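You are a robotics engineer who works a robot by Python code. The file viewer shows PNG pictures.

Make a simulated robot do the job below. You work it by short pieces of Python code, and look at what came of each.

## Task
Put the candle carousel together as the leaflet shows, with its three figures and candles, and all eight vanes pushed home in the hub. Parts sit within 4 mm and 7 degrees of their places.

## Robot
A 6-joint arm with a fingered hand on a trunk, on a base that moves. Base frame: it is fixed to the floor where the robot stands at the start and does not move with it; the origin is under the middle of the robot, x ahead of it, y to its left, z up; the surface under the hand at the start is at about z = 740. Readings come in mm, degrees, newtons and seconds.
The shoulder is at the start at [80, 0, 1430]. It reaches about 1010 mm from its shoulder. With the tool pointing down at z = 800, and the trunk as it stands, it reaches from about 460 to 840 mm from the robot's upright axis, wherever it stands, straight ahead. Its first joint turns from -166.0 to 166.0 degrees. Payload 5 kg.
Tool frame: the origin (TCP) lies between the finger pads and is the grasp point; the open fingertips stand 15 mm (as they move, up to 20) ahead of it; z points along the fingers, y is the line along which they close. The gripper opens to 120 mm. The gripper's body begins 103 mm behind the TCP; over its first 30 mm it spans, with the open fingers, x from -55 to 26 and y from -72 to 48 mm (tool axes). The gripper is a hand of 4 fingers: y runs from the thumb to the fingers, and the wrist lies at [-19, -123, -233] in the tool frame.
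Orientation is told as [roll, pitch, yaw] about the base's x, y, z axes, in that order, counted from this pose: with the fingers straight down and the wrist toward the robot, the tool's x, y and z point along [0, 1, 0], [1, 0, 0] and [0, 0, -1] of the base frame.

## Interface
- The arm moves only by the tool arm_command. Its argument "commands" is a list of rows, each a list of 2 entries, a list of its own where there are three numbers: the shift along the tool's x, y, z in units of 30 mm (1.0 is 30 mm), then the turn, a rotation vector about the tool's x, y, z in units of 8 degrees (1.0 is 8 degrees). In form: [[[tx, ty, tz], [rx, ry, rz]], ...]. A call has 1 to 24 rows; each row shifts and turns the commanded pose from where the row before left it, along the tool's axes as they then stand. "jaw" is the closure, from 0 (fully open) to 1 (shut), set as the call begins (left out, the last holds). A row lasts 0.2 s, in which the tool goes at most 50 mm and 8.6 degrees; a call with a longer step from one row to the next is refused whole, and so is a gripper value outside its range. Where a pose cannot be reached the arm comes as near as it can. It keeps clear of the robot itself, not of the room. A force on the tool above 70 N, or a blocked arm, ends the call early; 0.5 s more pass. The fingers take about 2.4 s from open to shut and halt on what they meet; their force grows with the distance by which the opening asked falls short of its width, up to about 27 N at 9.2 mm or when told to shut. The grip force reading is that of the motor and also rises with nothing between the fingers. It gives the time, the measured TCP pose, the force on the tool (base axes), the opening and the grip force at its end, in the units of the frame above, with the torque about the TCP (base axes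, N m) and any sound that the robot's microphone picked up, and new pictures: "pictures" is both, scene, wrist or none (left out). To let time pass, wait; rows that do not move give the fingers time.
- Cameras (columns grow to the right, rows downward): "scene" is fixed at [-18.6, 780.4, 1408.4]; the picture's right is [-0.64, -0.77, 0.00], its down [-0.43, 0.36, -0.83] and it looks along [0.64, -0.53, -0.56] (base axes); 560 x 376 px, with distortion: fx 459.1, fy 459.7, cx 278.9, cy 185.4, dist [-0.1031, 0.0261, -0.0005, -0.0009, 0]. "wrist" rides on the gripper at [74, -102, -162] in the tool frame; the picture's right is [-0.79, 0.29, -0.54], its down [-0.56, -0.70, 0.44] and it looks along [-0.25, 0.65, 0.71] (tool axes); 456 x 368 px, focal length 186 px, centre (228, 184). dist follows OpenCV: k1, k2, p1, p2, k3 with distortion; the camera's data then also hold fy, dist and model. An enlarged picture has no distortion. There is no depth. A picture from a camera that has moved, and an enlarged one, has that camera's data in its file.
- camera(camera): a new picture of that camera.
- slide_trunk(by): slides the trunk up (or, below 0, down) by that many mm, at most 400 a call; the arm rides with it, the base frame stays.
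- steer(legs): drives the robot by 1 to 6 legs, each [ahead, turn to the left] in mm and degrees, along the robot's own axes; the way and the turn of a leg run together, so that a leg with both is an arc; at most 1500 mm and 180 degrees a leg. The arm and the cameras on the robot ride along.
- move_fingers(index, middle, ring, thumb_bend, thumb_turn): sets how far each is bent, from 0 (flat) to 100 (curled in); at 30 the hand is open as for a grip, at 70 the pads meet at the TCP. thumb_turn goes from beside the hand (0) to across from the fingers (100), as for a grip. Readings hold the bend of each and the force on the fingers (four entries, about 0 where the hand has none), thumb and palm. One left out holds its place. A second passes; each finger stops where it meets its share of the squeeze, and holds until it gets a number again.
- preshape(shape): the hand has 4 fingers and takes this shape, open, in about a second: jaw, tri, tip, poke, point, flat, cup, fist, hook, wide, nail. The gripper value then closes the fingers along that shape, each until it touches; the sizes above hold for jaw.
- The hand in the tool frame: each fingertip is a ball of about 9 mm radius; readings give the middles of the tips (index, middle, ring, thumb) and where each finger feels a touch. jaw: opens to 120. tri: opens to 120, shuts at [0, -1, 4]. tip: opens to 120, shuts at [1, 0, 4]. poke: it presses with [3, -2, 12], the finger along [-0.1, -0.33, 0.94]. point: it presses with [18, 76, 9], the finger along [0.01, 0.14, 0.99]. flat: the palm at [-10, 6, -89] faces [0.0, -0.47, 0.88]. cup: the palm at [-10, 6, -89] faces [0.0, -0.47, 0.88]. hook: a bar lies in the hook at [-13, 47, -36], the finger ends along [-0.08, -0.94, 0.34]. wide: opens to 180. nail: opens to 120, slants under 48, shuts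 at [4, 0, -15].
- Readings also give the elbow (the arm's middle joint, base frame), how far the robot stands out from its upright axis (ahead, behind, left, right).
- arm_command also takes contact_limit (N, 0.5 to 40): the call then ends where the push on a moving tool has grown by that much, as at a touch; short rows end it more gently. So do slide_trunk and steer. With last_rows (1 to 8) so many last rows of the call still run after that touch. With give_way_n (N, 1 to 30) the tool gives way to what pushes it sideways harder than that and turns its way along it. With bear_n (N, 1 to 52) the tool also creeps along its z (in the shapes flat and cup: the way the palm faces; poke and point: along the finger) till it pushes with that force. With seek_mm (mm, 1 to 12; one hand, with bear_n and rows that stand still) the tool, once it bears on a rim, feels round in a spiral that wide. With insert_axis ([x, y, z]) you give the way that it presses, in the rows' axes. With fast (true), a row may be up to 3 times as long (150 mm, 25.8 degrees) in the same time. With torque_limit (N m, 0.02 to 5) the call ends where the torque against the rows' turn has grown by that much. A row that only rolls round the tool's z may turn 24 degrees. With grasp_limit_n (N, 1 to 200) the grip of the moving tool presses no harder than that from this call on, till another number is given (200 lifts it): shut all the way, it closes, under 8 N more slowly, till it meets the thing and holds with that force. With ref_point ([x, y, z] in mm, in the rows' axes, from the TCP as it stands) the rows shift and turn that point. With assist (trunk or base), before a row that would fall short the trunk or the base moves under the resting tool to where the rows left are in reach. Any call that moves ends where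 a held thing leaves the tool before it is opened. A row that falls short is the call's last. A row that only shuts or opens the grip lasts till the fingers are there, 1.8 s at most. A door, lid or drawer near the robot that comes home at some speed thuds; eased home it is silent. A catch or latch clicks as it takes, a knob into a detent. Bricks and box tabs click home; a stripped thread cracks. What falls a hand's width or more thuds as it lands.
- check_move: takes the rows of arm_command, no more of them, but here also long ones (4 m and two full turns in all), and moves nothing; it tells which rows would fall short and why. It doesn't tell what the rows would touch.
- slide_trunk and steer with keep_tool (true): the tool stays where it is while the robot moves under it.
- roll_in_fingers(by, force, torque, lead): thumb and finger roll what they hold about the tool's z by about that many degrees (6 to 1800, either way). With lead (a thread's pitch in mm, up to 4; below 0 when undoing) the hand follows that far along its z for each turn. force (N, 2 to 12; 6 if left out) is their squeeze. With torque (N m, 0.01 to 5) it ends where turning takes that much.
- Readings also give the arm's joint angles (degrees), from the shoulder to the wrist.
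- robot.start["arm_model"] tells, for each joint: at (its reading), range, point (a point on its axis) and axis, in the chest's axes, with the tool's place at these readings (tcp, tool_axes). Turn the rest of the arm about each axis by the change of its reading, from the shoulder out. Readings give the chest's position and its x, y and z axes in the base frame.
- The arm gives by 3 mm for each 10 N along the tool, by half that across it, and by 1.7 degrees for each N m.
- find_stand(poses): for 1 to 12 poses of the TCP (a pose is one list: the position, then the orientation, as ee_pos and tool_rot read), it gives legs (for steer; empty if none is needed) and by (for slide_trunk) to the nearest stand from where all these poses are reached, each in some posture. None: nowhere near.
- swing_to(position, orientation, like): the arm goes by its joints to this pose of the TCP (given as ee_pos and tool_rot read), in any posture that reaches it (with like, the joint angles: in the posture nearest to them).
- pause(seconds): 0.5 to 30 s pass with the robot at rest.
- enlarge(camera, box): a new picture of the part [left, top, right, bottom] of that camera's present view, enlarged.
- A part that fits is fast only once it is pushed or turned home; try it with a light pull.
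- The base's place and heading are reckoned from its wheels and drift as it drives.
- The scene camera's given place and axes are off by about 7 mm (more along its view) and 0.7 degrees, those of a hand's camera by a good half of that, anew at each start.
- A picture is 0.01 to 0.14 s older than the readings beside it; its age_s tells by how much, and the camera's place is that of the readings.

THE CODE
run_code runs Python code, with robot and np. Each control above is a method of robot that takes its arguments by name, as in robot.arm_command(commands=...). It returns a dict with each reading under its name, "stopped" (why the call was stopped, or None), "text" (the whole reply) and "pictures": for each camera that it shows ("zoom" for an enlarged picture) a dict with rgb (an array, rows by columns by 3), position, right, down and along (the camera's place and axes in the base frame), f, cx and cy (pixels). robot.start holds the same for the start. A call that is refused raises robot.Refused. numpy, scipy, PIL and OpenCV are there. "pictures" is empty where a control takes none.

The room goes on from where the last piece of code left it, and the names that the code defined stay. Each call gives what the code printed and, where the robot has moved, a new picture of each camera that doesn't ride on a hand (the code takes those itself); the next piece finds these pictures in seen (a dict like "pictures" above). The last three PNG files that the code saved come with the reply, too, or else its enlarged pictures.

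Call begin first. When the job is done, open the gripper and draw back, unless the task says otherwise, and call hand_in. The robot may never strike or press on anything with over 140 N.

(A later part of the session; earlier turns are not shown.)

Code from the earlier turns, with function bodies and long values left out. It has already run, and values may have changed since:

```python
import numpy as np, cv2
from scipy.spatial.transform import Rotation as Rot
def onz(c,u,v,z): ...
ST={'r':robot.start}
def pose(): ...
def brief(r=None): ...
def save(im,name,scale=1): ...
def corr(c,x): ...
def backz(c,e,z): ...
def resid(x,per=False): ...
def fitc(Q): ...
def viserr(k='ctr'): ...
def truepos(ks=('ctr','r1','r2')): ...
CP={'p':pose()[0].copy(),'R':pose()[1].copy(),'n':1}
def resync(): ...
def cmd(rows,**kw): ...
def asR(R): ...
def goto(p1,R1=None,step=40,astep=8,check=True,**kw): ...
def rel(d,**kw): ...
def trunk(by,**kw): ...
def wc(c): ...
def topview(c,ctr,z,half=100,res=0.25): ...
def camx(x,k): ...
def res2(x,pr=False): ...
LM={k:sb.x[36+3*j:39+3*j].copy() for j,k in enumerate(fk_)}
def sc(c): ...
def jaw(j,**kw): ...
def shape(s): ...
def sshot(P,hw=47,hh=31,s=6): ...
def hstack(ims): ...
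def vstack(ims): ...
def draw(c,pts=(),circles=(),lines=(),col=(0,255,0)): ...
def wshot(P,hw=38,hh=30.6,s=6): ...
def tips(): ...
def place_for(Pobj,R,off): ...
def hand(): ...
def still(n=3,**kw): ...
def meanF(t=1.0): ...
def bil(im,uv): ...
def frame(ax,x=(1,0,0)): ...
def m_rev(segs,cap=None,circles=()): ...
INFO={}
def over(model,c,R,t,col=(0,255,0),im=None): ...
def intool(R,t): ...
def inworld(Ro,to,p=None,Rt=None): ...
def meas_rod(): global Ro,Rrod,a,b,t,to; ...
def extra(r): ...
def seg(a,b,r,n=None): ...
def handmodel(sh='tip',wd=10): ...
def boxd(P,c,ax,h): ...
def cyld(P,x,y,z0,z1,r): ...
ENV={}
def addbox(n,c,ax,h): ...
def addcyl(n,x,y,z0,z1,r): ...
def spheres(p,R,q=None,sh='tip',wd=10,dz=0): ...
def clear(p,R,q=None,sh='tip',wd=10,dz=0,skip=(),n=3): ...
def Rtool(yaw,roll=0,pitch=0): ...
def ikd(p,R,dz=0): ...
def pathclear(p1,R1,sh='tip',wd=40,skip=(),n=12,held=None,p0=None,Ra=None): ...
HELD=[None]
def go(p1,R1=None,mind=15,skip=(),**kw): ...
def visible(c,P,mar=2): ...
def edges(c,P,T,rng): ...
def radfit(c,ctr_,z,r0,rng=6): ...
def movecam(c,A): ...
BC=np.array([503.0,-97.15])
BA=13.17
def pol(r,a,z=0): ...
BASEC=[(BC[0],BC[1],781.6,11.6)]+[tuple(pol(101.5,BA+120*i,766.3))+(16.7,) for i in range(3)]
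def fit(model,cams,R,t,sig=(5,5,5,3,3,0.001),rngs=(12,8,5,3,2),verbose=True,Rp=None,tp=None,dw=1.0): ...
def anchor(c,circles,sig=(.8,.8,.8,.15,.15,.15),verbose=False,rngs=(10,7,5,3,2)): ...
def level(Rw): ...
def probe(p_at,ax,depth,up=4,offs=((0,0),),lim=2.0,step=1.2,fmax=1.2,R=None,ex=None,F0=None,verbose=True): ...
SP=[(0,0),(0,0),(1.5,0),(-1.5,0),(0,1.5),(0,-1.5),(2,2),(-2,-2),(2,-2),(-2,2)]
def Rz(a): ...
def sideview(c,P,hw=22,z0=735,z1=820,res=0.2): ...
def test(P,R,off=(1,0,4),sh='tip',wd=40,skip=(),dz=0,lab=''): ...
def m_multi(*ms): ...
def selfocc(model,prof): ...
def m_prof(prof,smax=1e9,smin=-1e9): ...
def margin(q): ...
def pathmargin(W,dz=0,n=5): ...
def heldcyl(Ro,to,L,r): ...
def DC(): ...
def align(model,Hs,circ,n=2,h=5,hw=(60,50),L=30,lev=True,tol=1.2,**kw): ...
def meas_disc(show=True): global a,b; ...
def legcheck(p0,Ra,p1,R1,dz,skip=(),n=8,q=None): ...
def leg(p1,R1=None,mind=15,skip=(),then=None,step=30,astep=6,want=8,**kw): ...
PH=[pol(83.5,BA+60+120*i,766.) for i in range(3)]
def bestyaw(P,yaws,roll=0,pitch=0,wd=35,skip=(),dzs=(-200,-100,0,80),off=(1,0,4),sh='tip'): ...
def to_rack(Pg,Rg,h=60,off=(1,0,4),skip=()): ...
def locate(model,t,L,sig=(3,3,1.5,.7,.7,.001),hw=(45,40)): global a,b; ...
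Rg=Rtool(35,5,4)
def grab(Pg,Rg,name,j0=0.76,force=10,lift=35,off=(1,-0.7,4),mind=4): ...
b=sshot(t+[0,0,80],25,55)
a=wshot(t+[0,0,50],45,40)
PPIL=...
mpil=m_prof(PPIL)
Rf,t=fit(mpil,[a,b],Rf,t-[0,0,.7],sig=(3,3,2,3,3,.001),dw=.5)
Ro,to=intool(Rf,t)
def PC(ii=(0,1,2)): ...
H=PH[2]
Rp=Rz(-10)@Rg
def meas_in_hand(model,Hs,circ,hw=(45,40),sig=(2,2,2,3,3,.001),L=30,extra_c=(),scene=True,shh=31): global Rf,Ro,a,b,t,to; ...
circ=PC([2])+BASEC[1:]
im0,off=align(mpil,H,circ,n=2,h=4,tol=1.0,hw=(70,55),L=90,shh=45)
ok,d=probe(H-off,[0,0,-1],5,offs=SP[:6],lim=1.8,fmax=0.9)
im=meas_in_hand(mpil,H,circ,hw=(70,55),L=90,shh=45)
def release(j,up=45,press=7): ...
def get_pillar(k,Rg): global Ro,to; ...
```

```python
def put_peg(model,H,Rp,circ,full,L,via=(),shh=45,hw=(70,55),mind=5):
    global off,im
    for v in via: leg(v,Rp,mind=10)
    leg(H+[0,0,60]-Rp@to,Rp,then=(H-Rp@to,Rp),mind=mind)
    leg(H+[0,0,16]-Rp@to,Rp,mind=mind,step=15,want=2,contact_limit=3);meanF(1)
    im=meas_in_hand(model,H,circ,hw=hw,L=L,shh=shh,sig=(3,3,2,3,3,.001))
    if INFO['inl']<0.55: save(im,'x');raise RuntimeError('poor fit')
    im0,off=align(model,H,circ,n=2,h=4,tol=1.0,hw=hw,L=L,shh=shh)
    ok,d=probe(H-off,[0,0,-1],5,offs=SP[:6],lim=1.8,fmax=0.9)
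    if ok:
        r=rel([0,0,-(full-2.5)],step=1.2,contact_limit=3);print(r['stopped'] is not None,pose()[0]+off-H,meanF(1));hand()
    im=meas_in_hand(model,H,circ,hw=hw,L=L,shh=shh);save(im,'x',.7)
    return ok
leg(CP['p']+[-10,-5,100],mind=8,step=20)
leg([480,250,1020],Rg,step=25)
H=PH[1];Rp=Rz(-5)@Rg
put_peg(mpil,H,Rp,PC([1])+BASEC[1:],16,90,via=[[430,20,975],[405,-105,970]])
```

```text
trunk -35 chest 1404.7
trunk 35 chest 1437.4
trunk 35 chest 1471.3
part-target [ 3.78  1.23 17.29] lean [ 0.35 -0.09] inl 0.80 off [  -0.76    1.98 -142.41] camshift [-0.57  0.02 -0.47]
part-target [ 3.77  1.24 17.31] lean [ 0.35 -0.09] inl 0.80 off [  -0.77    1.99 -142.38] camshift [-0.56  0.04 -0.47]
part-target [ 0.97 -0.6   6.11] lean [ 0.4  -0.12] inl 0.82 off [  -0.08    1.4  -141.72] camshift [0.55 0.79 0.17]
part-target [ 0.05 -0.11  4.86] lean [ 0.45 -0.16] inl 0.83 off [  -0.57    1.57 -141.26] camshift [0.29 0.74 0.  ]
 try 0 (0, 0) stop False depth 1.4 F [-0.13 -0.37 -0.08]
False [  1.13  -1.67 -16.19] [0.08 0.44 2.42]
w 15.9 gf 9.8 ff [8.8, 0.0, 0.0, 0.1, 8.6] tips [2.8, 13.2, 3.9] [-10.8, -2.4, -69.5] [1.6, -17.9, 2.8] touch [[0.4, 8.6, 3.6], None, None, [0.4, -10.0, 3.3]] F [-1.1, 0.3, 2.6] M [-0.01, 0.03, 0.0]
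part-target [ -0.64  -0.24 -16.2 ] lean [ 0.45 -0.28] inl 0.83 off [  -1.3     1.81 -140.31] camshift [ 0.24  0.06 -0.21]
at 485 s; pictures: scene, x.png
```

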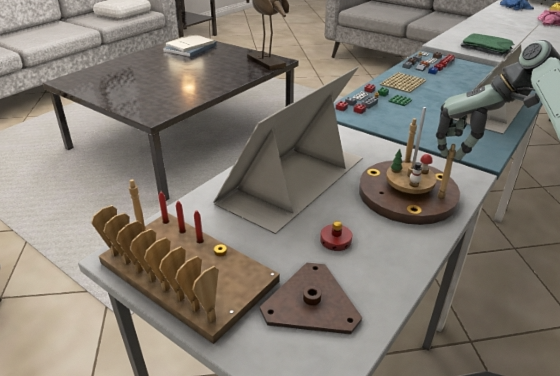

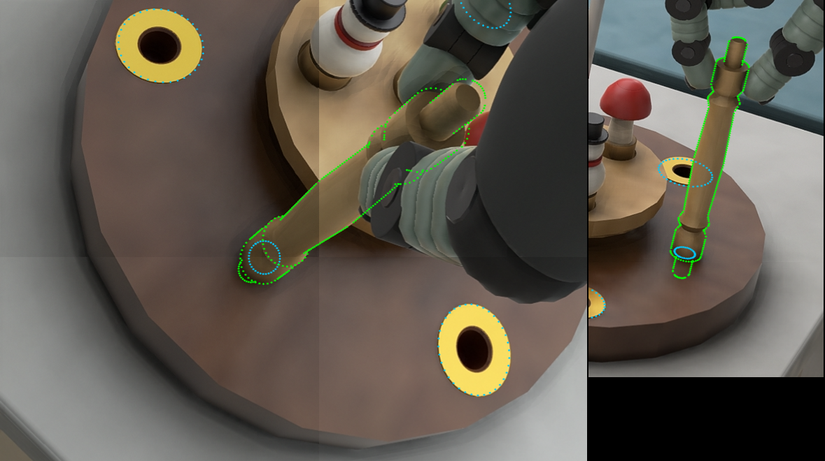

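```python
release(0.68)
addcyl('p1',*H[:2],766,913,9)
leg([430,20,990],mind=10)
save(get_pillar('P3',Rg),'x',.7)
```

```text
pressed [  1.23  -1.47 -17.59] [0.1, 0.3, 5.3]
trunk -35 chest 1438.4
trunk 35 chest 1470.6
trunk -160 chest 1314.3
both [755.97 507.68 740.88] [0.11 0.44] wrist [755.57 507.58 742.01] inl 0.89
w 11.6 gf 10.1 ff [9.4, 0.1, 0.0, 0.0, 9.5] tips [2.6, 15.4, 5.2] [-10.6, -3.1, -69.0] [0.1, -15.3, 3.3] touch [[2.7, 9.0, 5.2], None, None, [2.3, -9.4, 4.6]] F [0.3, -0.2, 0.0] M [-0.01, 0.03, 0.01]
lift False [-0.23 -0.33 -0.31]
w 10.3 gf 9.5 ff [9.2, 0.1, 0.1, 0.1, 9.4] tips [2.6, 15.4, 5.2] [-10.6, -3.1, -69.0] [1.3, -15.7, 3.9] touch [[2.6, 9.1, 5.1], None, None, [3.5, -9.1, 3.8]] F [0.3, 1.0, -0.6] M [0.01, -0.03, -0.02]
part-target [-3.    6.47 28.52] lean [ 1.38 -1.69] inl 0.57 off [  -5.19    6.1  -144.2 ] camshift None
at 515 s; pictures: scene, x.png
```

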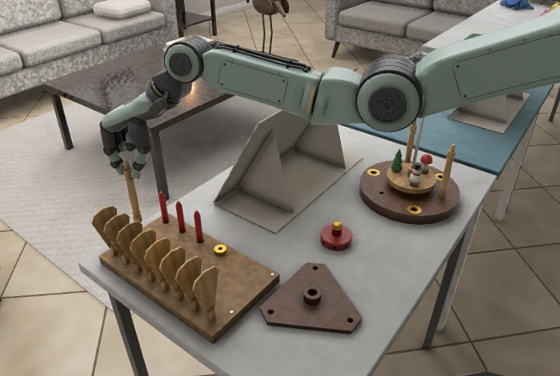

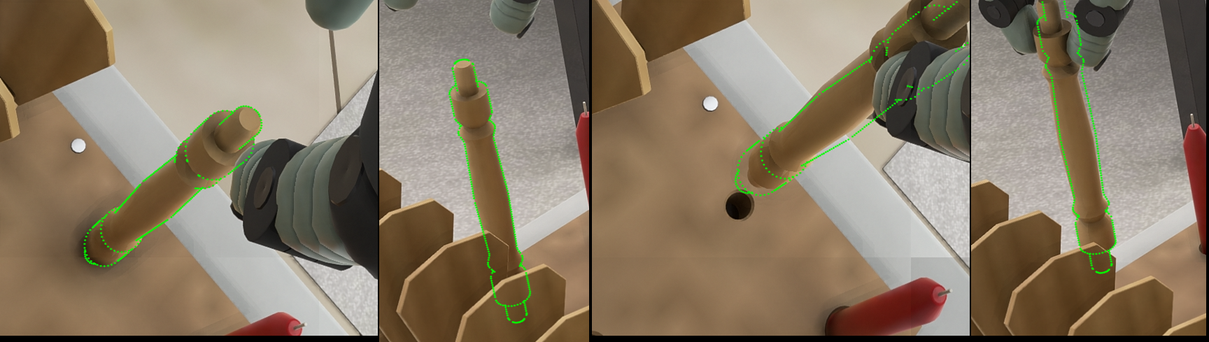

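```python
leg(CP['p']+[-20,-15,100],mind=8,step=20)
leg([600,380,1040],Rg,step=25)
leg([480,250,1020],Rg,step=25);meanF(1)
def refit(model,L,rngs=(20,14,10,7,5,3,2),hw=(45,40)):
    global Ro,to,Rf,t,a,b
    Rf,t=inworld(Ro,to);b=sshot(t+Rf[:,2]*L/2,28,max(31,L/3));a=wshot(t+Rf[:,2]*L*.55,*hw)
    Rf,t=fit(model,[a,b],Rf,t,sig=(5,5,3,4,4,.001),dw=.5,rngs=rngs);Ro,to=intool(Rf,t);print(to,Rf[:2,2]*57.3)
    return hstack([over(model,a,Rf,t),over(model,b,Rf,t)])
Ro,to=np.array(Ro),np.array([-13.,-9,143]);Ro=intool(np.eye(3),np.zeros(3))[0]
save(refit(mpil,163),'y',.6);hand()
assert INFO['inl']>0.7
HELD[0]=heldcyl(Ro,to,163,9)
H=PH[0];Rp=Rz(-22)@level(Rf)
put_peg(mpil,H,Rp,PC([0])+BASEC[1:],16,90,via=[[520,60,1000]])
```

```text
trunk 110 chest 1422.3
fit n 460 inl 0.80 moved [-2.69  3.3  -0.23 -0.77 -0.35 -0.  ]
[ -8.79  -9.32 143.57] [-0.35  0.77]
w 10.4 gf 9.7 ff [9.7, 0.0, 0.0, 0.0, 9.7] tips [2.6, 15.4, 5.2] [-10.6, -3.1, -69.0] [0.2, -16.0, 4.2] touch [[3.4, 9.0, 4.7], None, None, [2.2, -9.3, 4.3]] F [1.1, -0.4, 0.0] M [0.0, 0.01, 0.01]
part-target [-1.76  0.56 17.37] lean [ 0.19 -0.6 ] inl 0.80 off [  -1.42    6.56 -142.93] camshift [-0.17 -0.02 -0.14]
part-target [-1.75  0.58 17.4 ] lean [ 0.21 -0.59] inl 0.79 off [  -1.4     6.58 -142.89] camshift [-0.13 -0.   -0.15]
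part-target [ 1.05 -0.05  3.4 ] lean [ 0.24 -0.65] inl 0.81 off [  -0.39    6.45 -144.69] camshift [-0.34  0.07 -0.13]
part-target [ 1.04 -0.1   3.43] lean [ 0.2  -0.62] inl 0.80 off [   0.15    6.41 -144.37] camshift [-0.33  0.05 -0.13]
 try 0 (0, 0) stop False depth 6.1 F [-0.05  0.17  0.01]
False [ -0.52   1.21 -18.69] [0.   0.22 1.67]
w 11.1 gf 9.9 ff [9.8, 0.0, 0.0, 0.0, 9.4] tips [2.6, 15.4, 5.2] [-10.6, -3.1, -69.0] [0.0, -15.9, 3.0] touch [[3.6, 9.2, 4.7], None, None, [2.3, -9.4, 3.8]] F [-0.2, 1.3, 2.0] M [0.01, 0.03, -0.02]
part-target [ -0.19   1.08 -16.09] lean [-0.55 -0.14] inl 0.80 off [  -0.47    7.6  -141.4 ] camshift [0.02 0.   0.01]
at 540 s; pictures: scene, y.png, x.png
```

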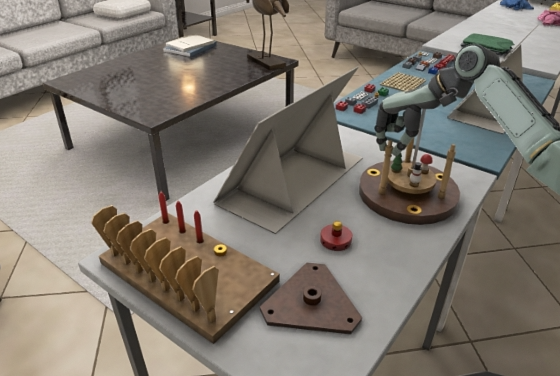

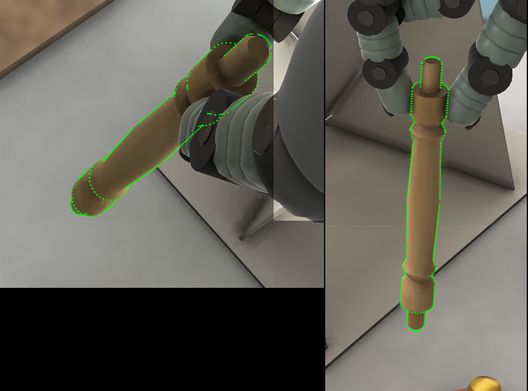

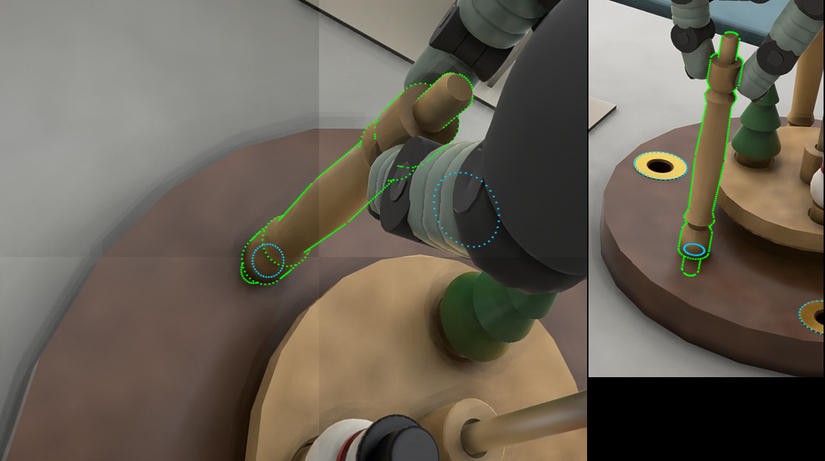

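```python
release(0.68)
addcyl('p0',*H[:2],766,913,9)
leg([520,60,1000],mind=10)
CH=[pol(101.5,BA+120*i,766.3) for i in range(3)]
print(ST['r']['chest position'])
for i in range(3):
    for roll in(-15,0,15): print('cup',i,roll,bestyaw(CH[i]+[0,0,62],(-70,-40,-15,15,45,75),roll,3,wd=30,dzs=(-100,0,80)))
for k in('C1','C2','C3'):
    for roll in(-15,0,15): print(k,roll,bestyaw(LM[k]-[0,0,17],(15,35,55),roll,3,wd=30,skip=[k],dzs=(-250,-100)))
```

```text
pressed [ -0.22  -0.29 -19.29] [-0.1, 0.0, 6.0]
[0.5, 0.5, 1420.3]
cup 0 -15 [(-70, 80, 27, (-2, 'board')), (-40, -100, 21, (23, 'tree')), (-15, -100, 22, (11, 'tree')), (15, -100, 20, (-12, 'rod')), (45, -100, 24, (-14, 'rod')), (75, 0, 24, (17, 'rod'))]
cup 0 0 [(-70, 0, 25, (7, 'tree')), (-40, -100, 22, (14, 'rod')), (-15, -100, 21, (-13, 'rod')), (15, -100, 24, (-11, 'rod')), (45, 0, 29, (8, 'rod')), (75, 80, 28, (24, 'p2'))]
cup 0 15 [(-70, -100, 21, (-6, 'tree')), (-40, -100, 17, (-25, 'rod')), (-15, -100, 20, (-28, 'rod')), (15, -100, 25, (-1, 'tree')), (45, 0, 23, (10, 'strut0')), (75, 0, 13, (0, 'strut0'))]
cup 1 -15 [(-70, 80, 13, (1, 'snow')), (-40, -100, 7, (6, 'snow')), (-15, -100, -1, (19, 'snow')), (15, -100, -5, (23, 'snow')), (45, -100, 0, (24, 'snow')), (75, 0, 6, (27, 'snow'))]
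cup 1 0 [(-70, 0, 5, (6, 'snow')), (-40, -100, 0, (4, 'snow')), (-15, -100, -4, (12, 'snow')), (15, -100, 0, (11, 'snow')), (45, -100, 9, (11, 'snow')), (75, 80, 14, (18, 'snow'))]
cup 1 15 [(-70, -100, -1, (11, 'snow')), (-40, -100, -8, (-2, 'p1')), (-15, -100, -6, (0, 'p1')), (15, -100, 5, (-1, 'snow')), (45, 80, 13, (-3, 'snow')), (75, 80, 10, (-18, 'rod'))]
cup 2 -15 [(-70, 0, 17, (-8, 'rod')), (-40, -100, 12, (20, 'p1')), (-15, -100, 8, (18, 'p1')), (15, -100, 10, (18, 'mush')), (45, 0, 14, (5, 'mush')), (75, 80, 19, (5, 'mush'))]
cup 2 0 [(-70, -100, 13, (9, 'rod')), (-40, -100, 9, (25, 'p1')), (-15, -100, 10, (37, 'p2')), (15, -100, 17, (25, 'mush')), (45, 80, 23, (10, 'mush')), (75, 80, 13, (4, 'mush'))]
cup 2 15 [(-70, -100, 6, (18, 'mush')), (-40, -100, 6, (31, 'mush')), (-15, -100, 13, (38, 'mush')), (15, 0, 21, (25, 'mush')), (45, 80, 19, (13, 'mush')), (75, 80, 11, (2, 'p2'))]
C1 -15 [(15, -250, 25, (6, 'C2')), (35, -250, 29, (15, 'C2')), (55, -250, 30, (23, 'C2'))]
C1 0 [(15, -250, 26, (4, 'C2')), (35, -250, 28, (10, 'C2')), (55, -250, 28, (9, 'board'))]
C1 15 [(15, -250, 30, (4, 'C2')), (35, -250, 30, (-12, 'board')), (55, -250, 27, (-27, 'board'))]
C2 -15 [(15, -250, 32, (0, 'C1')), (35, -250, 36, (1, 'C1')), (55, -250, 37, (10, 'C1'))]
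C2 0 [(15, -250, 33, (0, 'C1')), (35, -250, 35, (6, 'C1')), (55, -100, 28, (5, 'board'))]
C2 15 [(15, -250, 37, (1, 'C1')), (35, -100, 29, (-13, 'board')), (55, -100, 14, (-8, 'board'))]
C3 -15 [(15, -250, 23, (0, 'C2')), (35, -250, 31, (1, 'C2')), (55, -250, 32, (10, 'C2'))]
C3 0 [(15, -250, 31, (0, 'C2')), (35, -250, 31, (5, 'board')), (55, -100, -4, (17, 'board'))]
C3 15 [(15, -100, 21, (1, 'C2')), (35, -100, 4, (0, 'board')), (55, -250, 5, (-17, 'board'))]
at 546 s; pictures: scene
```

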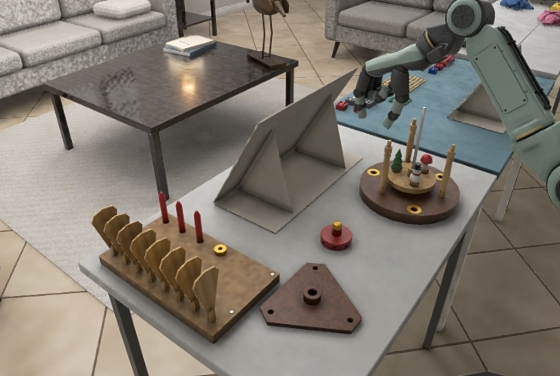

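```python
PCAN=[(0,6.9),(86,6.9),(95,2.7)];LCAN=95
mcan=m_prof(PCAN)
def get_candle(k,Rg):
    global Ro,to
    jaw(0.74)
    Pg=LM[k]-[0,0,17];to_rack(Pg,Rg,h=50,skip=[k])
    mm=m_prof(PCAN,smin=20);mm=m_multi(m_rev([(22,6.9,86,6.9)]),m_prof(PCAN,smin=80))
    Rf,t,im=locate(mm,np.r_[LM[k][:2],838.3-LCAN],LCAN,hw=(38,30))
    if INFO['inl']<0.55 or np.linalg.norm((t+Rf[:,2]*LCAN-LM[k])[:2])>3.5: save(im,'x');raise RuntimeError('poor fit')
    g=t+Rf[:,2]*78;g[2]=821
    d=grab(g,Rg,k,j0=0.8,force=8,lift=40)
    Ro,to=intool(np.eye(3),np.r_[t[:2],838.3-LCAN]+d)
    im2=refit(mcan,LCAN,rngs=(14,10,7,5,3,2),hw=(38,30))
    HELD[0]=heldcyl(Ro,to,LCAN,7)
    return hstack([im,im2])
Rg=Rtool(50,-13,3)
save(get_candle('C1',Rg),'x',.8)
```

```text
both [662.76 419.79 744.34] [-0.07  0.49] wrist [664.9  420.05 744.5 ] inl 0.94
w 7.6 gf 7.8 ff [8.7, 0.1, 0.1, 0.0, 8.9] tips [1.4, 13.4, 5.3] [-11.0, -2.8, -69.5] [-0.5, -14.9, 4.2] touch [[1.7, 7.7, 4.0], None, None, [-0.1, -7.2, 4.0]] F [0.5, 0.2, -0.3] M [-0.03, 0.01, 0.02]
lift False [-0.06  0.18 -0.13]
w 7.6 gf 8.1 ff [8.6, 0.1, 0.0, 0.0, 8.7] tips [1.4, 13.4, 5.3] [-11.0, -2.8, -69.5] [-0.5, -14.9, 4.2] touch [[2.4, 7.4, 5.3], None, None, [0.9, -7.4, 3.7]] F [-0.9, -0.1, -0.5] M [0.01, -0.02, 0.01]
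fit n 138 inl 0.75 moved [-0.09  2.24  0.78 -0.88  2.54  0.  ]
[19.39 -6.24 78.15] [2.54 0.87]
at 563 s; pictures: scene, x.png
```

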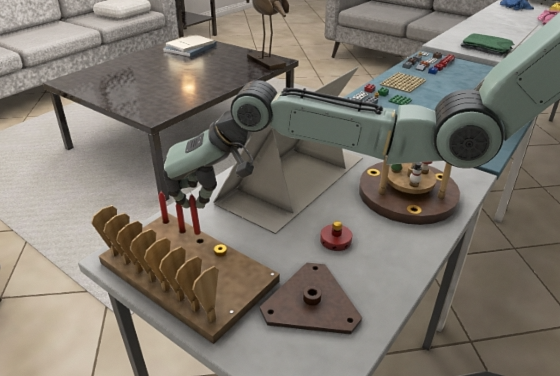

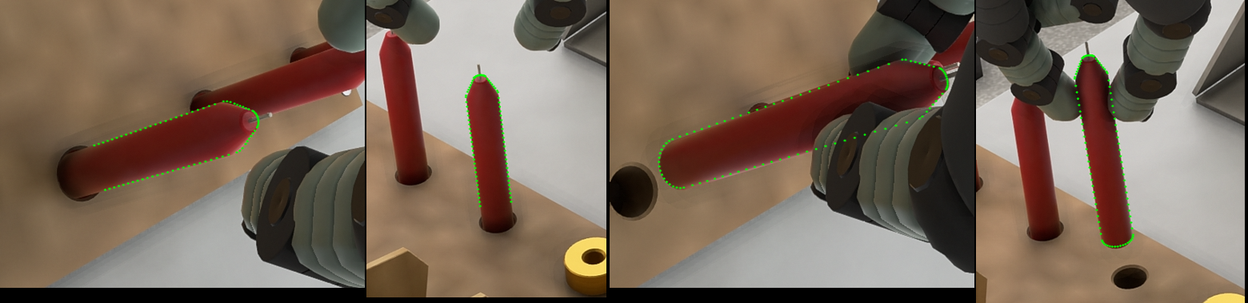

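```python
PCAN=[(0,6.1),(1,6.9),(86,6.9),(95,2.7)];mcan=m_prof(PCAN)
def from_rack(R):
    leg(CP['p']+[-5,8,90],mind=8,step=20)
    leg([CP['p'][0]-40,CP['p'][1],1030],mind=8,step=25)
    leg([500,250,1040],R,step=25)
R1=level(Rf)
from_rack(Rz(-30)@R1)
H=CH[0];Rp=Rz(-90)@R1
leg([570,40,1060],Rp)
put_peg(mcan,H,Rp,PC([0,2])+BASEC[1:2],18,60,via=[[610,-65,1000]],shh=35,hw=(70,60))
```

```text
trunk 110 chest 1529.5
part-target [-0.36  1.96 14.45] lean [1.62 0.2 ] inl 0.96 off [ -0.13   1.12 -81.87] camshift [-0.91  0.36 -0.36]
part-target [-0.43  2.46 15.13] lean [ 1.8  -0.58] inl 0.85 off [ -0.2    1.62 -81.19] camshift [-0.88  0.37 -0.35]
part-target [-1.94  1.11  6.76] lean [0.26 0.18] inl 0.91 off [  0.5    1.91 -79.59] camshift [-0.35  0.71 -0.62]
part-target [-0.82  0.04  3.45] lean [ 0.43 -0.3 ] inl 0.89 off [  0.73   1.21 -80.7 ] camshift [-1.17  0.04 -0.15]
 try 0 (0, 0) stop False depth 3.2 F [-0.07  0.16 -0.22]
False [  0.46   0.33 -17.09] [0.09 0.07 2.05]
w 8.0 gf 7.5 ff [8.4, 0.1, 0.0, 0.0, 8.3] tips [1.7, 12.6, 4.6] [-11.0, -2.8, -69.5] [0.1, -15.5, 2.4] touch [[2.2, 6.6, 5.1], None, None, [0.7, -6.1, 3.9]] F [-1.3, 0.9, 1.9] M [0.04, -0.02, -0.05]
part-target [ -0.17   0.65 -13.6 ] lean [-0.47 -0.09] inl 0.77 off [  0.95   1.98 -74.17] camshift [-0.9  -0.68  0.48]
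at 589 s; pictures: scene, x.png
```

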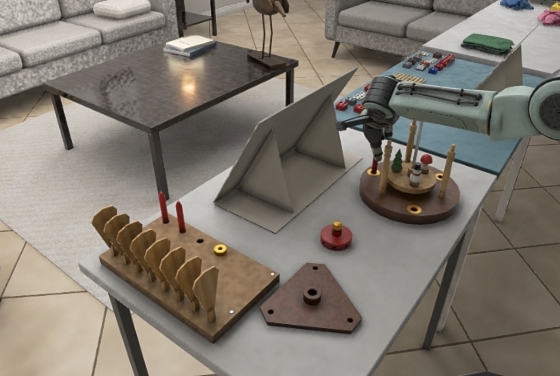

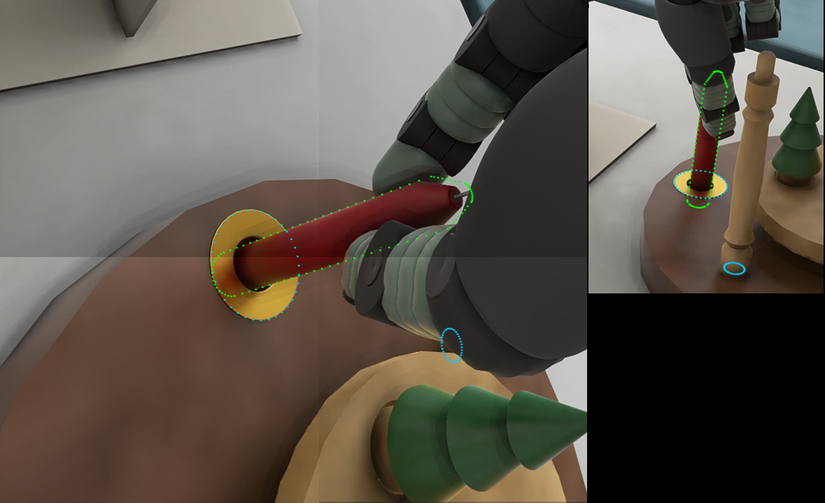

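```python
release(0.74,press=5,up=40)
addcyl('c0',*H[:2],766,852,7)
leg([612,-65,1050],mind=8)
Rg=Rtool(45,-8,3)
save(get_candle('C2',Rg),'x',.7)
```

```text
pressed [  0.36   0.03 -17.49] [0.6, 0.6, 5.4]
trunk -110 chest 1421.1
both [715.51 432.63 745.39] [0.34 0.48] wrist [717.07 432.86 744.59] inl 0.86
w 11.7 gf 7.9 ff [7.0, 0.1, 0.1, 0.0, 6.9] tips [2.4, 12.8, 5.7] [-11.0, -4.0, -68.0] [-0.1, -14.3, 2.5] touch [[2.1, 7.3, 3.9], None, None, [0.8, -7.1, 4.1]] F [0.2, 0.0, -0.7] M [-0.01, 0.01, 0.01]
lift False [ 0.27 -0.04 -0.16]
w 11.7 gf 7.6 ff [7.0, 0.1, 0.0, 0.0, 7.0] tips [2.4, 12.8, 5.7] [-11.4, -2.8, -69.4] [-0.1, -14.3, 2.5] touch [[2.7, 7.3, 4.2], None, None, [0.2, -6.2, 3.5]] F [0.2, 0.5, -1.0] M [0.02, -0.01, 0.0]
fit n 143 inl 0.83 moved [-1.02 -1.25  1.73 -2.18  1.42  0.  ]
[11.46 -6.17 79.84] [1.41 2.18]
at 615 s; pictures: scene, x.png
```

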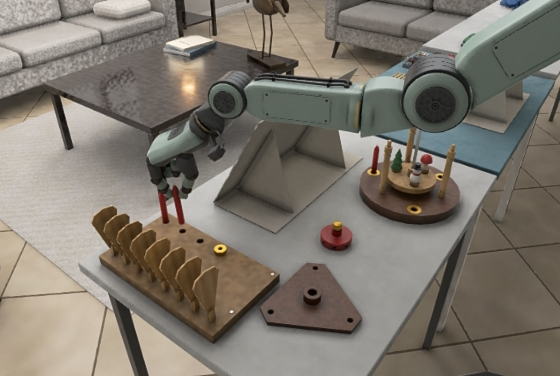

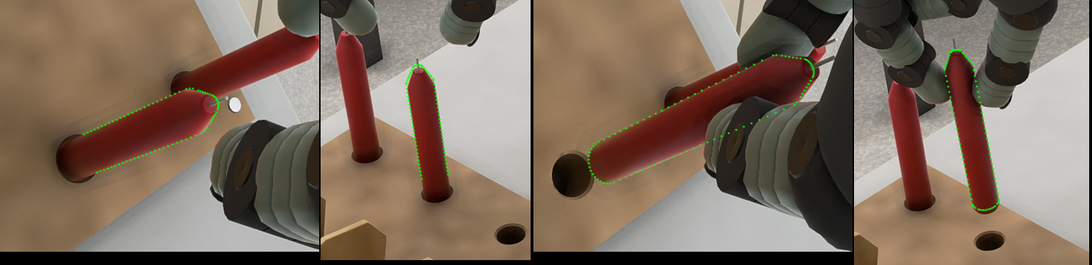

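```python
R1=level(Rf)
from_rack(R1)
H=CH[1];Rp=Rz(25)@R1
leg([440,120,950],Rz(15)@R1)
put_peg(mcan,H,Rp,PC([0,1])+BASEC[2:3],18,60,via=[[425,0,930]],shh=35,hw=(70,60))
```

```text
trunk -35 chest 1385.5
trunk 35 chest 1417.5
trunk 35 chest 1454.6
part-target [-2.99  1.07 16.65] lean [ 0.7  -0.16] inl 0.80 off [ -3.04   2.78 -80.44] camshift [0.21 0.6  0.22]
part-target [-2.95  1.09 16.62] lean [ 0.67 -0.18] inl 0.82 off [ -2.99   2.8  -80.47] camshift [0.23 0.62 0.23]
part-target [ 1.04 -0.7   6.24] lean [ 0.77 -0.08] inl 0.69 off [ -2.09   2.19 -79.33] camshift [ 0.09 -0.83 -0.31]
part-target [-0.18 -0.64  4.73] lean [ 0.75 -0.33] inl 0.76 off [ -2.56   1.98 -79.33] camshift [ 0.61 -0.62  0.11]
 try 0 (0, 0) stop False depth 5.9 F [-0.1   0.07 -0.47]
True [ -0.4   -0.85 -17.61] [0.14 0.31 1.57]
w 12.0 gf 7.9 ff [7.3, 0.0, 0.1, 0.0, 7.2] tips [2.4, 12.8, 5.7] [-11.4, -2.8, -69.4] [0.4, -15.2, 3.1] touch [[2.2, 6.4, 3.6], None, None, [1.3, -6.7, 3.7]] F [-0.3, 0.2, 1.4] M [0.01, -0.01, -0.01]
part-target [  0.26  -0.05 -17.21] lean [ 0.69 -0.81] inl 0.71 off [ -1.89   3.13 -79.31] camshift [0.27 0.82 0.37]
at 642 s; pictures: scene, x.png
```

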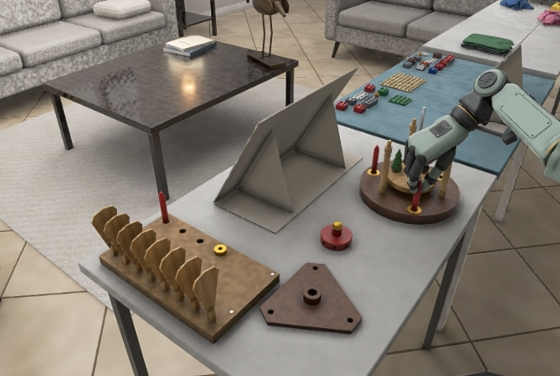

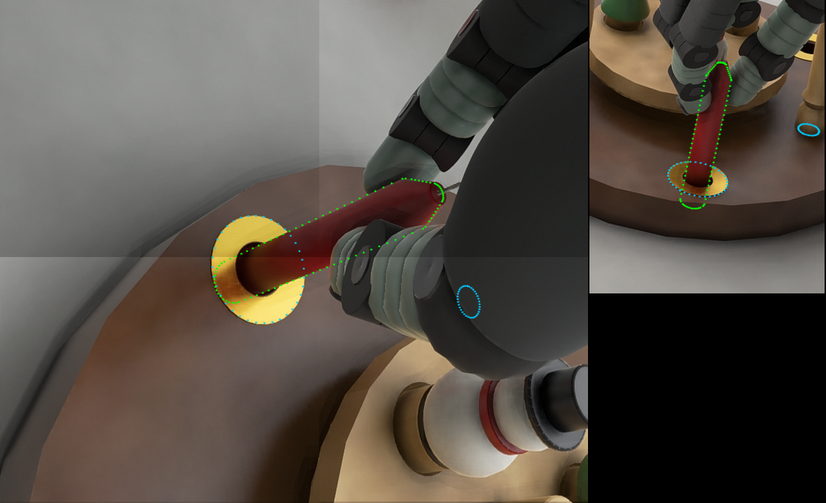

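```python
release(0.74,press=5,up=45)
addcyl('c1',*H[:2],766,852,7)
leg([425,20,950],mind=8)
leg([450,160,990],Rtool(45,-8,3),mind=10)
Rg=Rtool(42,-8,3)
save(get_candle('C3',Rg),'x',.7)
```

```text
pressed [ -0.5   -0.85 -18.01] [-0.4, 0.5, 3.9]
trunk -35 chest 1421.0
trunk -110 chest 1309.1
both [770.64 444.69 743.07] [0.32 0.21] wrist [771.53 444.73 743.31] inl 0.89
w 10.9 gf 7.4 ff [7.4, 0.0, 0.0, 0.0, 7.4] tips [2.0, 12.5, 4.7] [-10.9, -2.5, -69.6] [0.3, -14.9, 2.5] touch [[2.2, 6.5, 4.0], None, None, [1.3, -6.9, 4.3]] F [-0.4, 0.1, -1.1] M [0.0, 0.04, 0.02]
lift False [-0.1  -0.03 -0.15]
w 11.0 gf 8.4 ff [7.4, 0.1, 0.0, 0.0, 7.4] tips [2.0, 12.5, 4.7] [-10.9, -2.5, -69.6] [0.3, -14.9, 2.5] touch [[1.4, 6.5, 3.7], None, None, [1.0, -6.9, 3.3]] F [-0.1, 0.3, -0.7] M [0.01, 0.05, -0.03]
fit n 150 inl 0.83 moved [-2.12  1.81  2.4  -1.77 -0.13 -0.  ]
[14.23 -6.75 76.7 ] [-0.13  1.77]
at 669 s; pictures: scene, x.png
```

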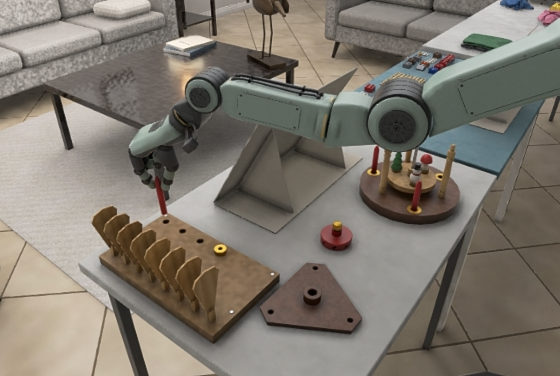

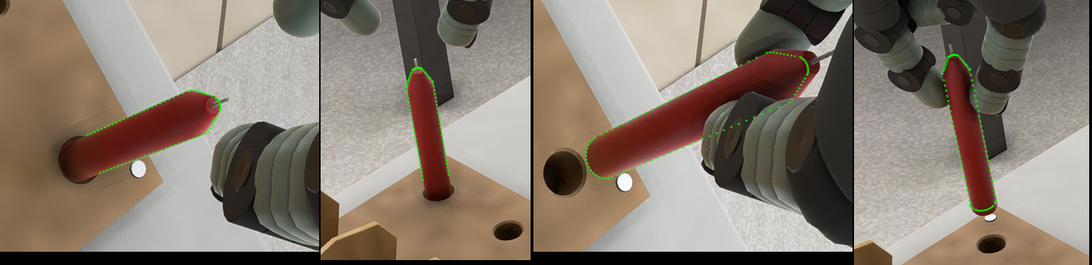

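```python
R1=level(Rf)
from_rack(Rz(-10)@R1)
H=CH[2];Rp=Rz(-35)@R1
leg([560,20,1085],Rp);leg([550,-210,1080],Rp)
put_peg(mcan,H,Rp,PC([1,2])+BASEC[3:4],18,60,via=[[480,-215,980]],shh=35,hw=(70,60))
```

```text
trunk 110 chest 1419.1
trunk 70 chest 1486.3
trunk -110 chest 1379.2
part-target [-1.24  0.43 19.18] lean [ 1.23 -1.65] inl 0.89 off [ -2.4    5.44 -75.13] camshift [-0.43  0.26 -0.27]
part-target [-1.15  0.27 19.19] lean [ 1.23 -1.59] inl 0.85 off [ -2.3    5.29 -75.12] camshift [-0.33  0.14 -0.23]
part-target [0.84 0.8  2.87] lean [ 0.52 -0.29] inl 0.77 off [  0.06   4.22 -77.59] camshift [-0.09  0.86 -0.38]
part-target [0.13 0.06 2.34] lean [ 0.86 -0.54] inl 0.84 off [ -0.18   3.77 -78.09] camshift [0.52 0.4  0.08]
 try 0 (0, 0) stop False depth 5.9 F [0.13 0.07 0.18]
True [  0.62   0.63 -17.08] [0.2  0.17 1.04]
w 11.0 gf 8.2 ff [7.6, 0.0, 0.0, 0.0, 7.5] tips [2.0, 12.5, 4.7] [-10.9, -2.5, -69.6] [0.7, -13.9, 2.7] touch [[3.1, 6.8, 3.7], None, None, [0.7, -7.0, 4.1]] F [-0.7, -0.3, 1.0] M [-0.04, 0.01, -0.01]
part-target [ -0.11   0.21 -16.04] lean [-0.05  0.63] inl 0.73 off [ -0.99   3.31 -75.94] camshift [ 0.18  1.01 -0.3 ]
at 701 s; pictures: scene, x.png
```

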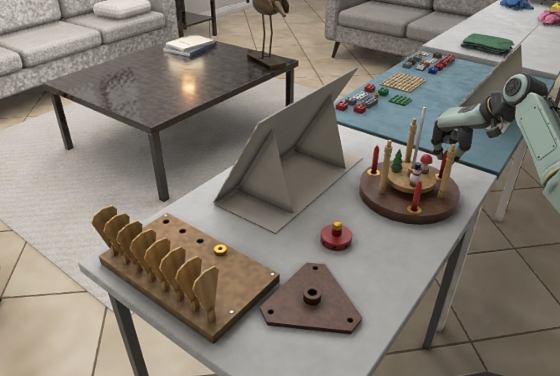

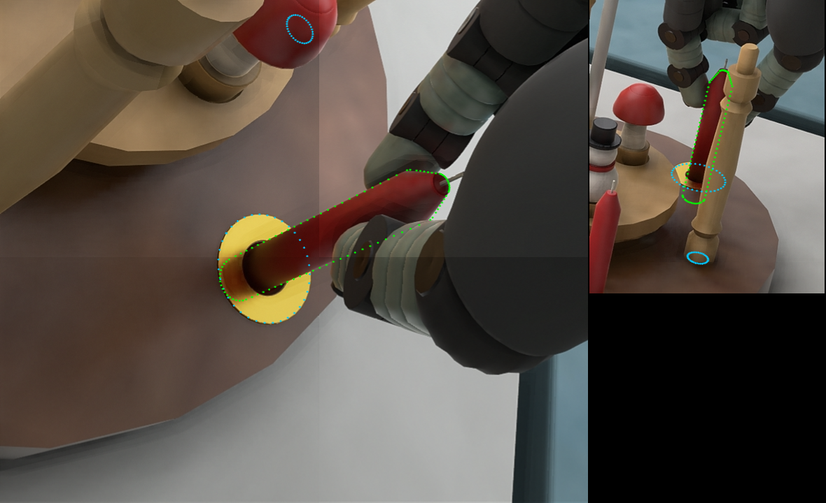

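```python
release(0.74,press=5,up=45)
addcyl('c2',*H[:2],766,852,7)
leg([480,-210,980],mind=8)
Rq=Rtool(15,0,0)
leg([560,-200,1040],Rq);meanF(1)
def meas_tops():
    global a,b,TOPS
    a=anchor(wshot(np.r_[BC,880],110,110,s=4),BASEC[1:]);b=sshot(np.r_[BC,880],60,62,s=6)
    ia,ib=a['rgb'].copy(),b['rgb'].copy();TOPS=[]
    for i in range(3):
        Rf,t=fit(mpil,[a,b],np.eye(3),PH[i]-[0,0,16],sig=(.5,.5,1,1.5,1.5,.001),rngs=(8,5,3,2),dw=.5,verbose=False)
        TOPS.append(t+Rf[:,2]*163);print(i,'top-hole',TOPS[-1]-PH[i],'lean',Rf[:2,2]*57.3,'inl %.2f'%INFO['inl'])
        over(mpil,a,Rf,t,im=ia);over(mpil,b,Rf,t,im=ib)
    m=m_prof([(0,4),(231,4),(232.5,2.8)],smin=0);m=m_multi(m_rev([(80,4,231,4)]),m_prof([(0,4),(231,4),(232.5,2.8)],smin=200))
    Rf,t=fit(m,[a,b],np.eye(3),np.r_[BC,745.5],sig=(.4,.4,1,1,1,.001),rngs=(12,8,5,3,2),dw=.5,verbose=False)
    TOPS.append(t+Rf[:,2]*232.5);print('rod top',TOPS[-1],'inl %.2f'%INFO['inl'],a['shift'])
    over(m,a,Rf,t,im=ia);over(m,b,Rf,t,im=ib)
    return hstack([ia,ib])
save(meas_tops(),'x',.75)
```

```text
pressed [  1.12   0.83 -17.48] [-0.4, -0.4, 3.9]
trunk 70 chest 1448.8
0 top-hole [  0.61   0.77 145.91] lean [0.22 0.34] inl 0.87
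1 top-hole [  0.93  -0.48 146.33] lean [0.54 0.07] inl 0.77
2 top-hole [  0.75  -0.41 145.65] lean [0.17 0.2 ] inl 0.72
rod top [503.91 -98.67 977.25] inl 0.86 [0.29 1.77 0.04]
at 712 s; pictures: scene, x.png
```

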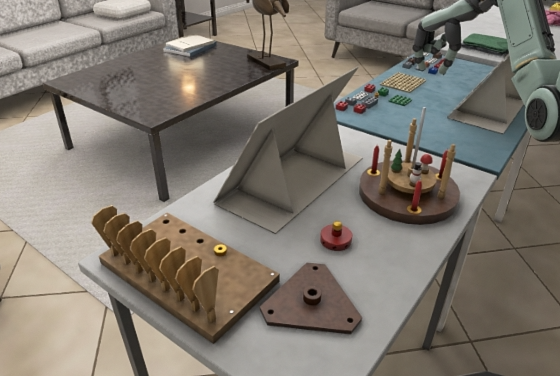

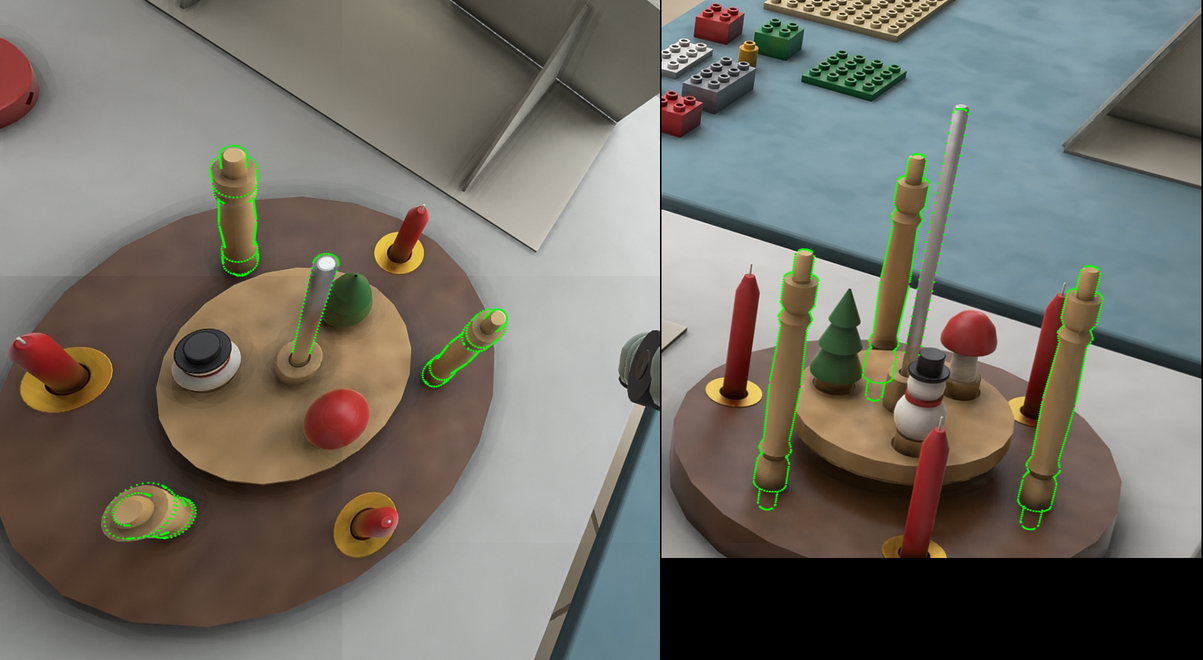

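```python
tb=LM['tboss']
for u,v in[(627,430),(707,444),(849,717),(814,794),(410,810),(368,715)]:
    d=onz(c3b,u,v,749.3)-tb;print(round(np.hypot(*d[:2]),1),round(np.degrees(np.arctan2(d[1],d[0]))-72.5,1),end=' | ')
print();print('boss',radfit(c3b,tb,767.2,17.5,5),'bore',radfit(c3b,tb,767.2,9,4),[radfit(c3b,LM[k],749.3,6,3) for k in('th1','th2','th3')])
leg([560,0,1050],Rq);leg([430,300,950],Rq)
shape('tri');jaw(0.48)
Ptb=np.r_[tb[:2],762.]
leg(place_for(Ptb+[0,0,50],Rq,[0,1,4]),Rq,then=(place_for(Ptb,Rq,[0,1,4]),Rq));hand()
a=wshot(tb,70,60,s=5);b=sshot(tb,47,31)
save(hstack([draw(a,circles=[(tb,17.5)]),draw(b,circles=[(tb,17.5)])]),'x',.8)
```

```text
98.8 11.0 | 99.9 -11.1 | 99.3 -108.9 | 100.0 -130.9 | 100.3 -229.0 | 99.8 -249.9 | 
boss [396.3  338.97  16.64] bore [396.82 338.96   9.06] [array([453.22, 277.31,   5.95]), array([421.56, 418.62,   5.79]), array([314.85, 321.03,   5.84])]
w 62.1 gf 0.1 ff [0.1, 0.0, 0.0, 0.0, 0.0] tips [10.8, 39.8, 5.5] [-10.9, 40.1, 5.0] [-0.2, -43.1, 3.9] touch None F [-0.7, -0.1, 0.9] M [-0.01, -0.03, 0.03]
at 721 s; pictures: scene, x.png
```

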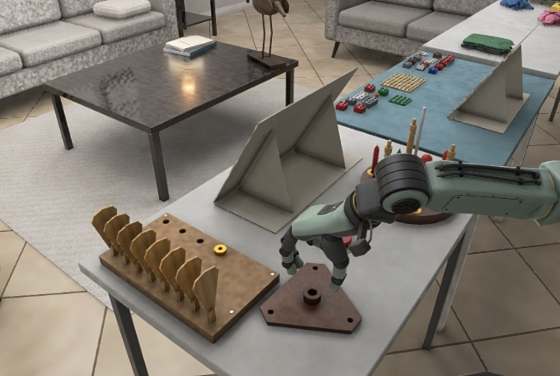

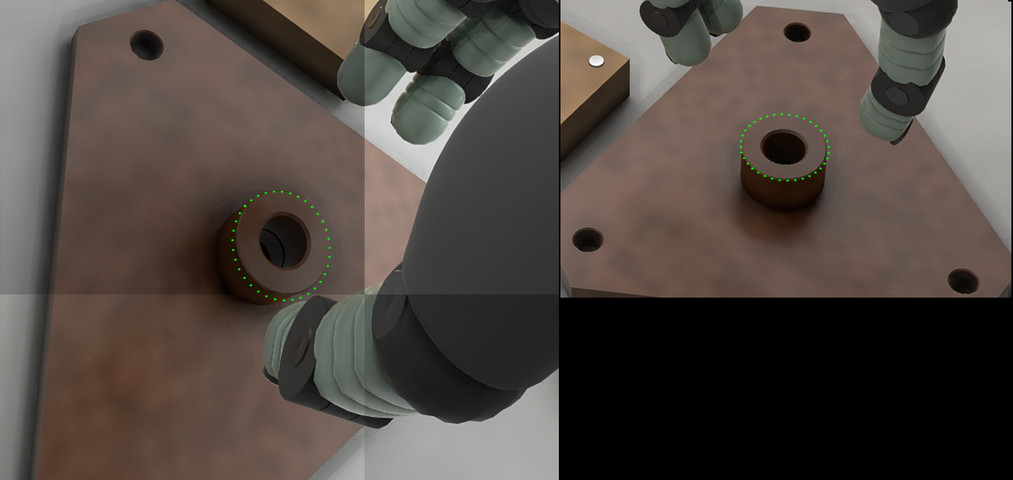

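```python
del ENV['top'],ENV['topb']
Ptb=np.array([396.9,339.0,764.])
jaw(0.56)
goto(place_for(Ptb,Rq,[0,1,4]),Rq,step=5,contact_limit=2.5);brief()
r=rel([0,0,-6],step=1.2,contact_limit=1.8);brief();hand()
if r['stopped']: rel([0,0,1.5])
jaw(0.65);jaw(1,grasp_limit_n=18);still(3);hand()
p0=pose()[0];b0=sshot(tb,47,31)
rel([0,0,30],step=4,contact_limit=8);print(meanF(1));hand()
PLC=[(99.7*np.cos(np.radians(a_+s_)),99.7*np.sin(np.radians(a_+s_))) for a_ in(0,120,240) for s_ in(-10.7,10.7)]
def m_poly(V,z=0,step=5):
    V=np.array(V,float);P=[];T=[]
    if V.shape[1]==2: V=np.c_[V,np.full(len(V),z)]
    for u,v in zip(V,np.roll(V,-1,0)):
        n=max(2,int(np.linalg.norm(v-u)/step))
        for s in (np.arange(n)+.5)/n: P.append(u+(v-u)*s);T.append((v-u)/np.linalg.norm(v-u))
    P=np.array(P);T=np.array(T);return lambda c,R,t:(P,T)
TH_=[(83.5*np.cos(a_),83.5*np.sin(a_),0,5.9) for a_ in np.radians([0,120,240])]
mtopp=m_multi(m_poly(PLC),m_rev([],circles=TH_+[(0,0,18,9.0),(0,0,18,16.6)]))
Ro,to=intool(Rz(72.5),np.array([396.55,339,749.2])+pose()[0]-p0)
def meas_plate(circ=None,rngs=(10,8,5,3,2)):
    global a,b,Rf,t,Ro,to
    Rf,t=inworld(Ro,to);a=wshot(t+[-25,15,0],100,95,s=4);b=sshot(t+[0,0,-15],52,40)
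    if circ: a=anchor(a,circ);A=a['A'];Rf,t=A[0].T@Rf,A[0].T@(t-A[1])+A[2]
    Rf,t=fit(mtopp,[a,b],Rf,t,sig=(3,3,3,2,2,4),rngs=rngs,dw=.5,verbose=False)
    A=a.get('A');Ro,to=intool(Rf,t) if A is None else intool(A[0]@Rf,A[0]@(t-A[2])+A[1])
    print('plate',t,Rot.from_matrix(Rf).as_euler('xyz',degrees=True),'lean',Rf[:2,2]*57.3,'inl %.2f'%INFO['inl'],'off',t-CP['p'],a.get('shift'))
    return hstack([over(mtopp,a,Rf,t),over(mtopp,b,Rf,t)])
save(hstack([meas_plate(rngs=(16,12,8,5,3,2)),b0['rgb']]),'x',.7)
```

```text
t 724.5 pos [398.1, 338.7, 767.8] rot [-0.1, 0.1, 15.0] F [0.7, -0.4, -0.5] M [-0.01, 0.0, -0.02] w 51.8 gf 0.1 stop None snd None
t 725.8 pos [397.3, 338.7, 765.6] rot [-0.1, 0.0, 14.9] F [0.1, 0.2, 0.4] M [-0.03, -0.04, -0.01] w 52.6 gf 0.1 stop stopped in row 4: the force on the tool changed by as much as was asked; the commanded pose now lies on the row's line, as far along as the tool got snd None
w 52.6 gf 0.1 ff [0.1, 0.0, 0.0, 0.0, 0.0] tips [11.6, 34.9, 4.6] [-11.2, 35.7, 4.5] [0.0, -37.0, 4.3] touch None F [0.1, 0.2, 0.4] M [-0.03, -0.04, -0.01]
w 22.5 gf 12.7 ff [7.3, 4.9, 0.1, 0.1, 12.2] tips [12.0, 20.7, 4.6] [-11.5, 19.5, 3.3] [0.0, -23.7, 3.8] touch [[10.1, 13.6, 5.6], [-8.9, 12.9, 3.6], None, [2.7, -18.0, 3.9]] F [-0.9, -0.6, 0.3] M [0.03, 0.03, -0.05]
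[-0.18 -0.13 -0.98]
w 21.7 gf 17.9 ff [10.4, 7.3, 0.1, 0.1, 16.4] tips [10.4, 19.6, 5.5] [-12.4, 19.6, 4.3] [0.0, -23.7, 3.8] touch [[9.1, 14.1, 5.5], [-8.6, 13.2, 4.8], None, [1.9, -17.1, 4.9]] F [-0.8, 0.1, -1.0] M [0.01, 0.0, -0.03]
plate [397.11 340.77 780.31] [-1.16  2.06 71.13] lean [-0.43  2.32] inl 0.71 off [ -0.86   1.73 -16.29] None
at 733 s; pictures: scene, x.png
```

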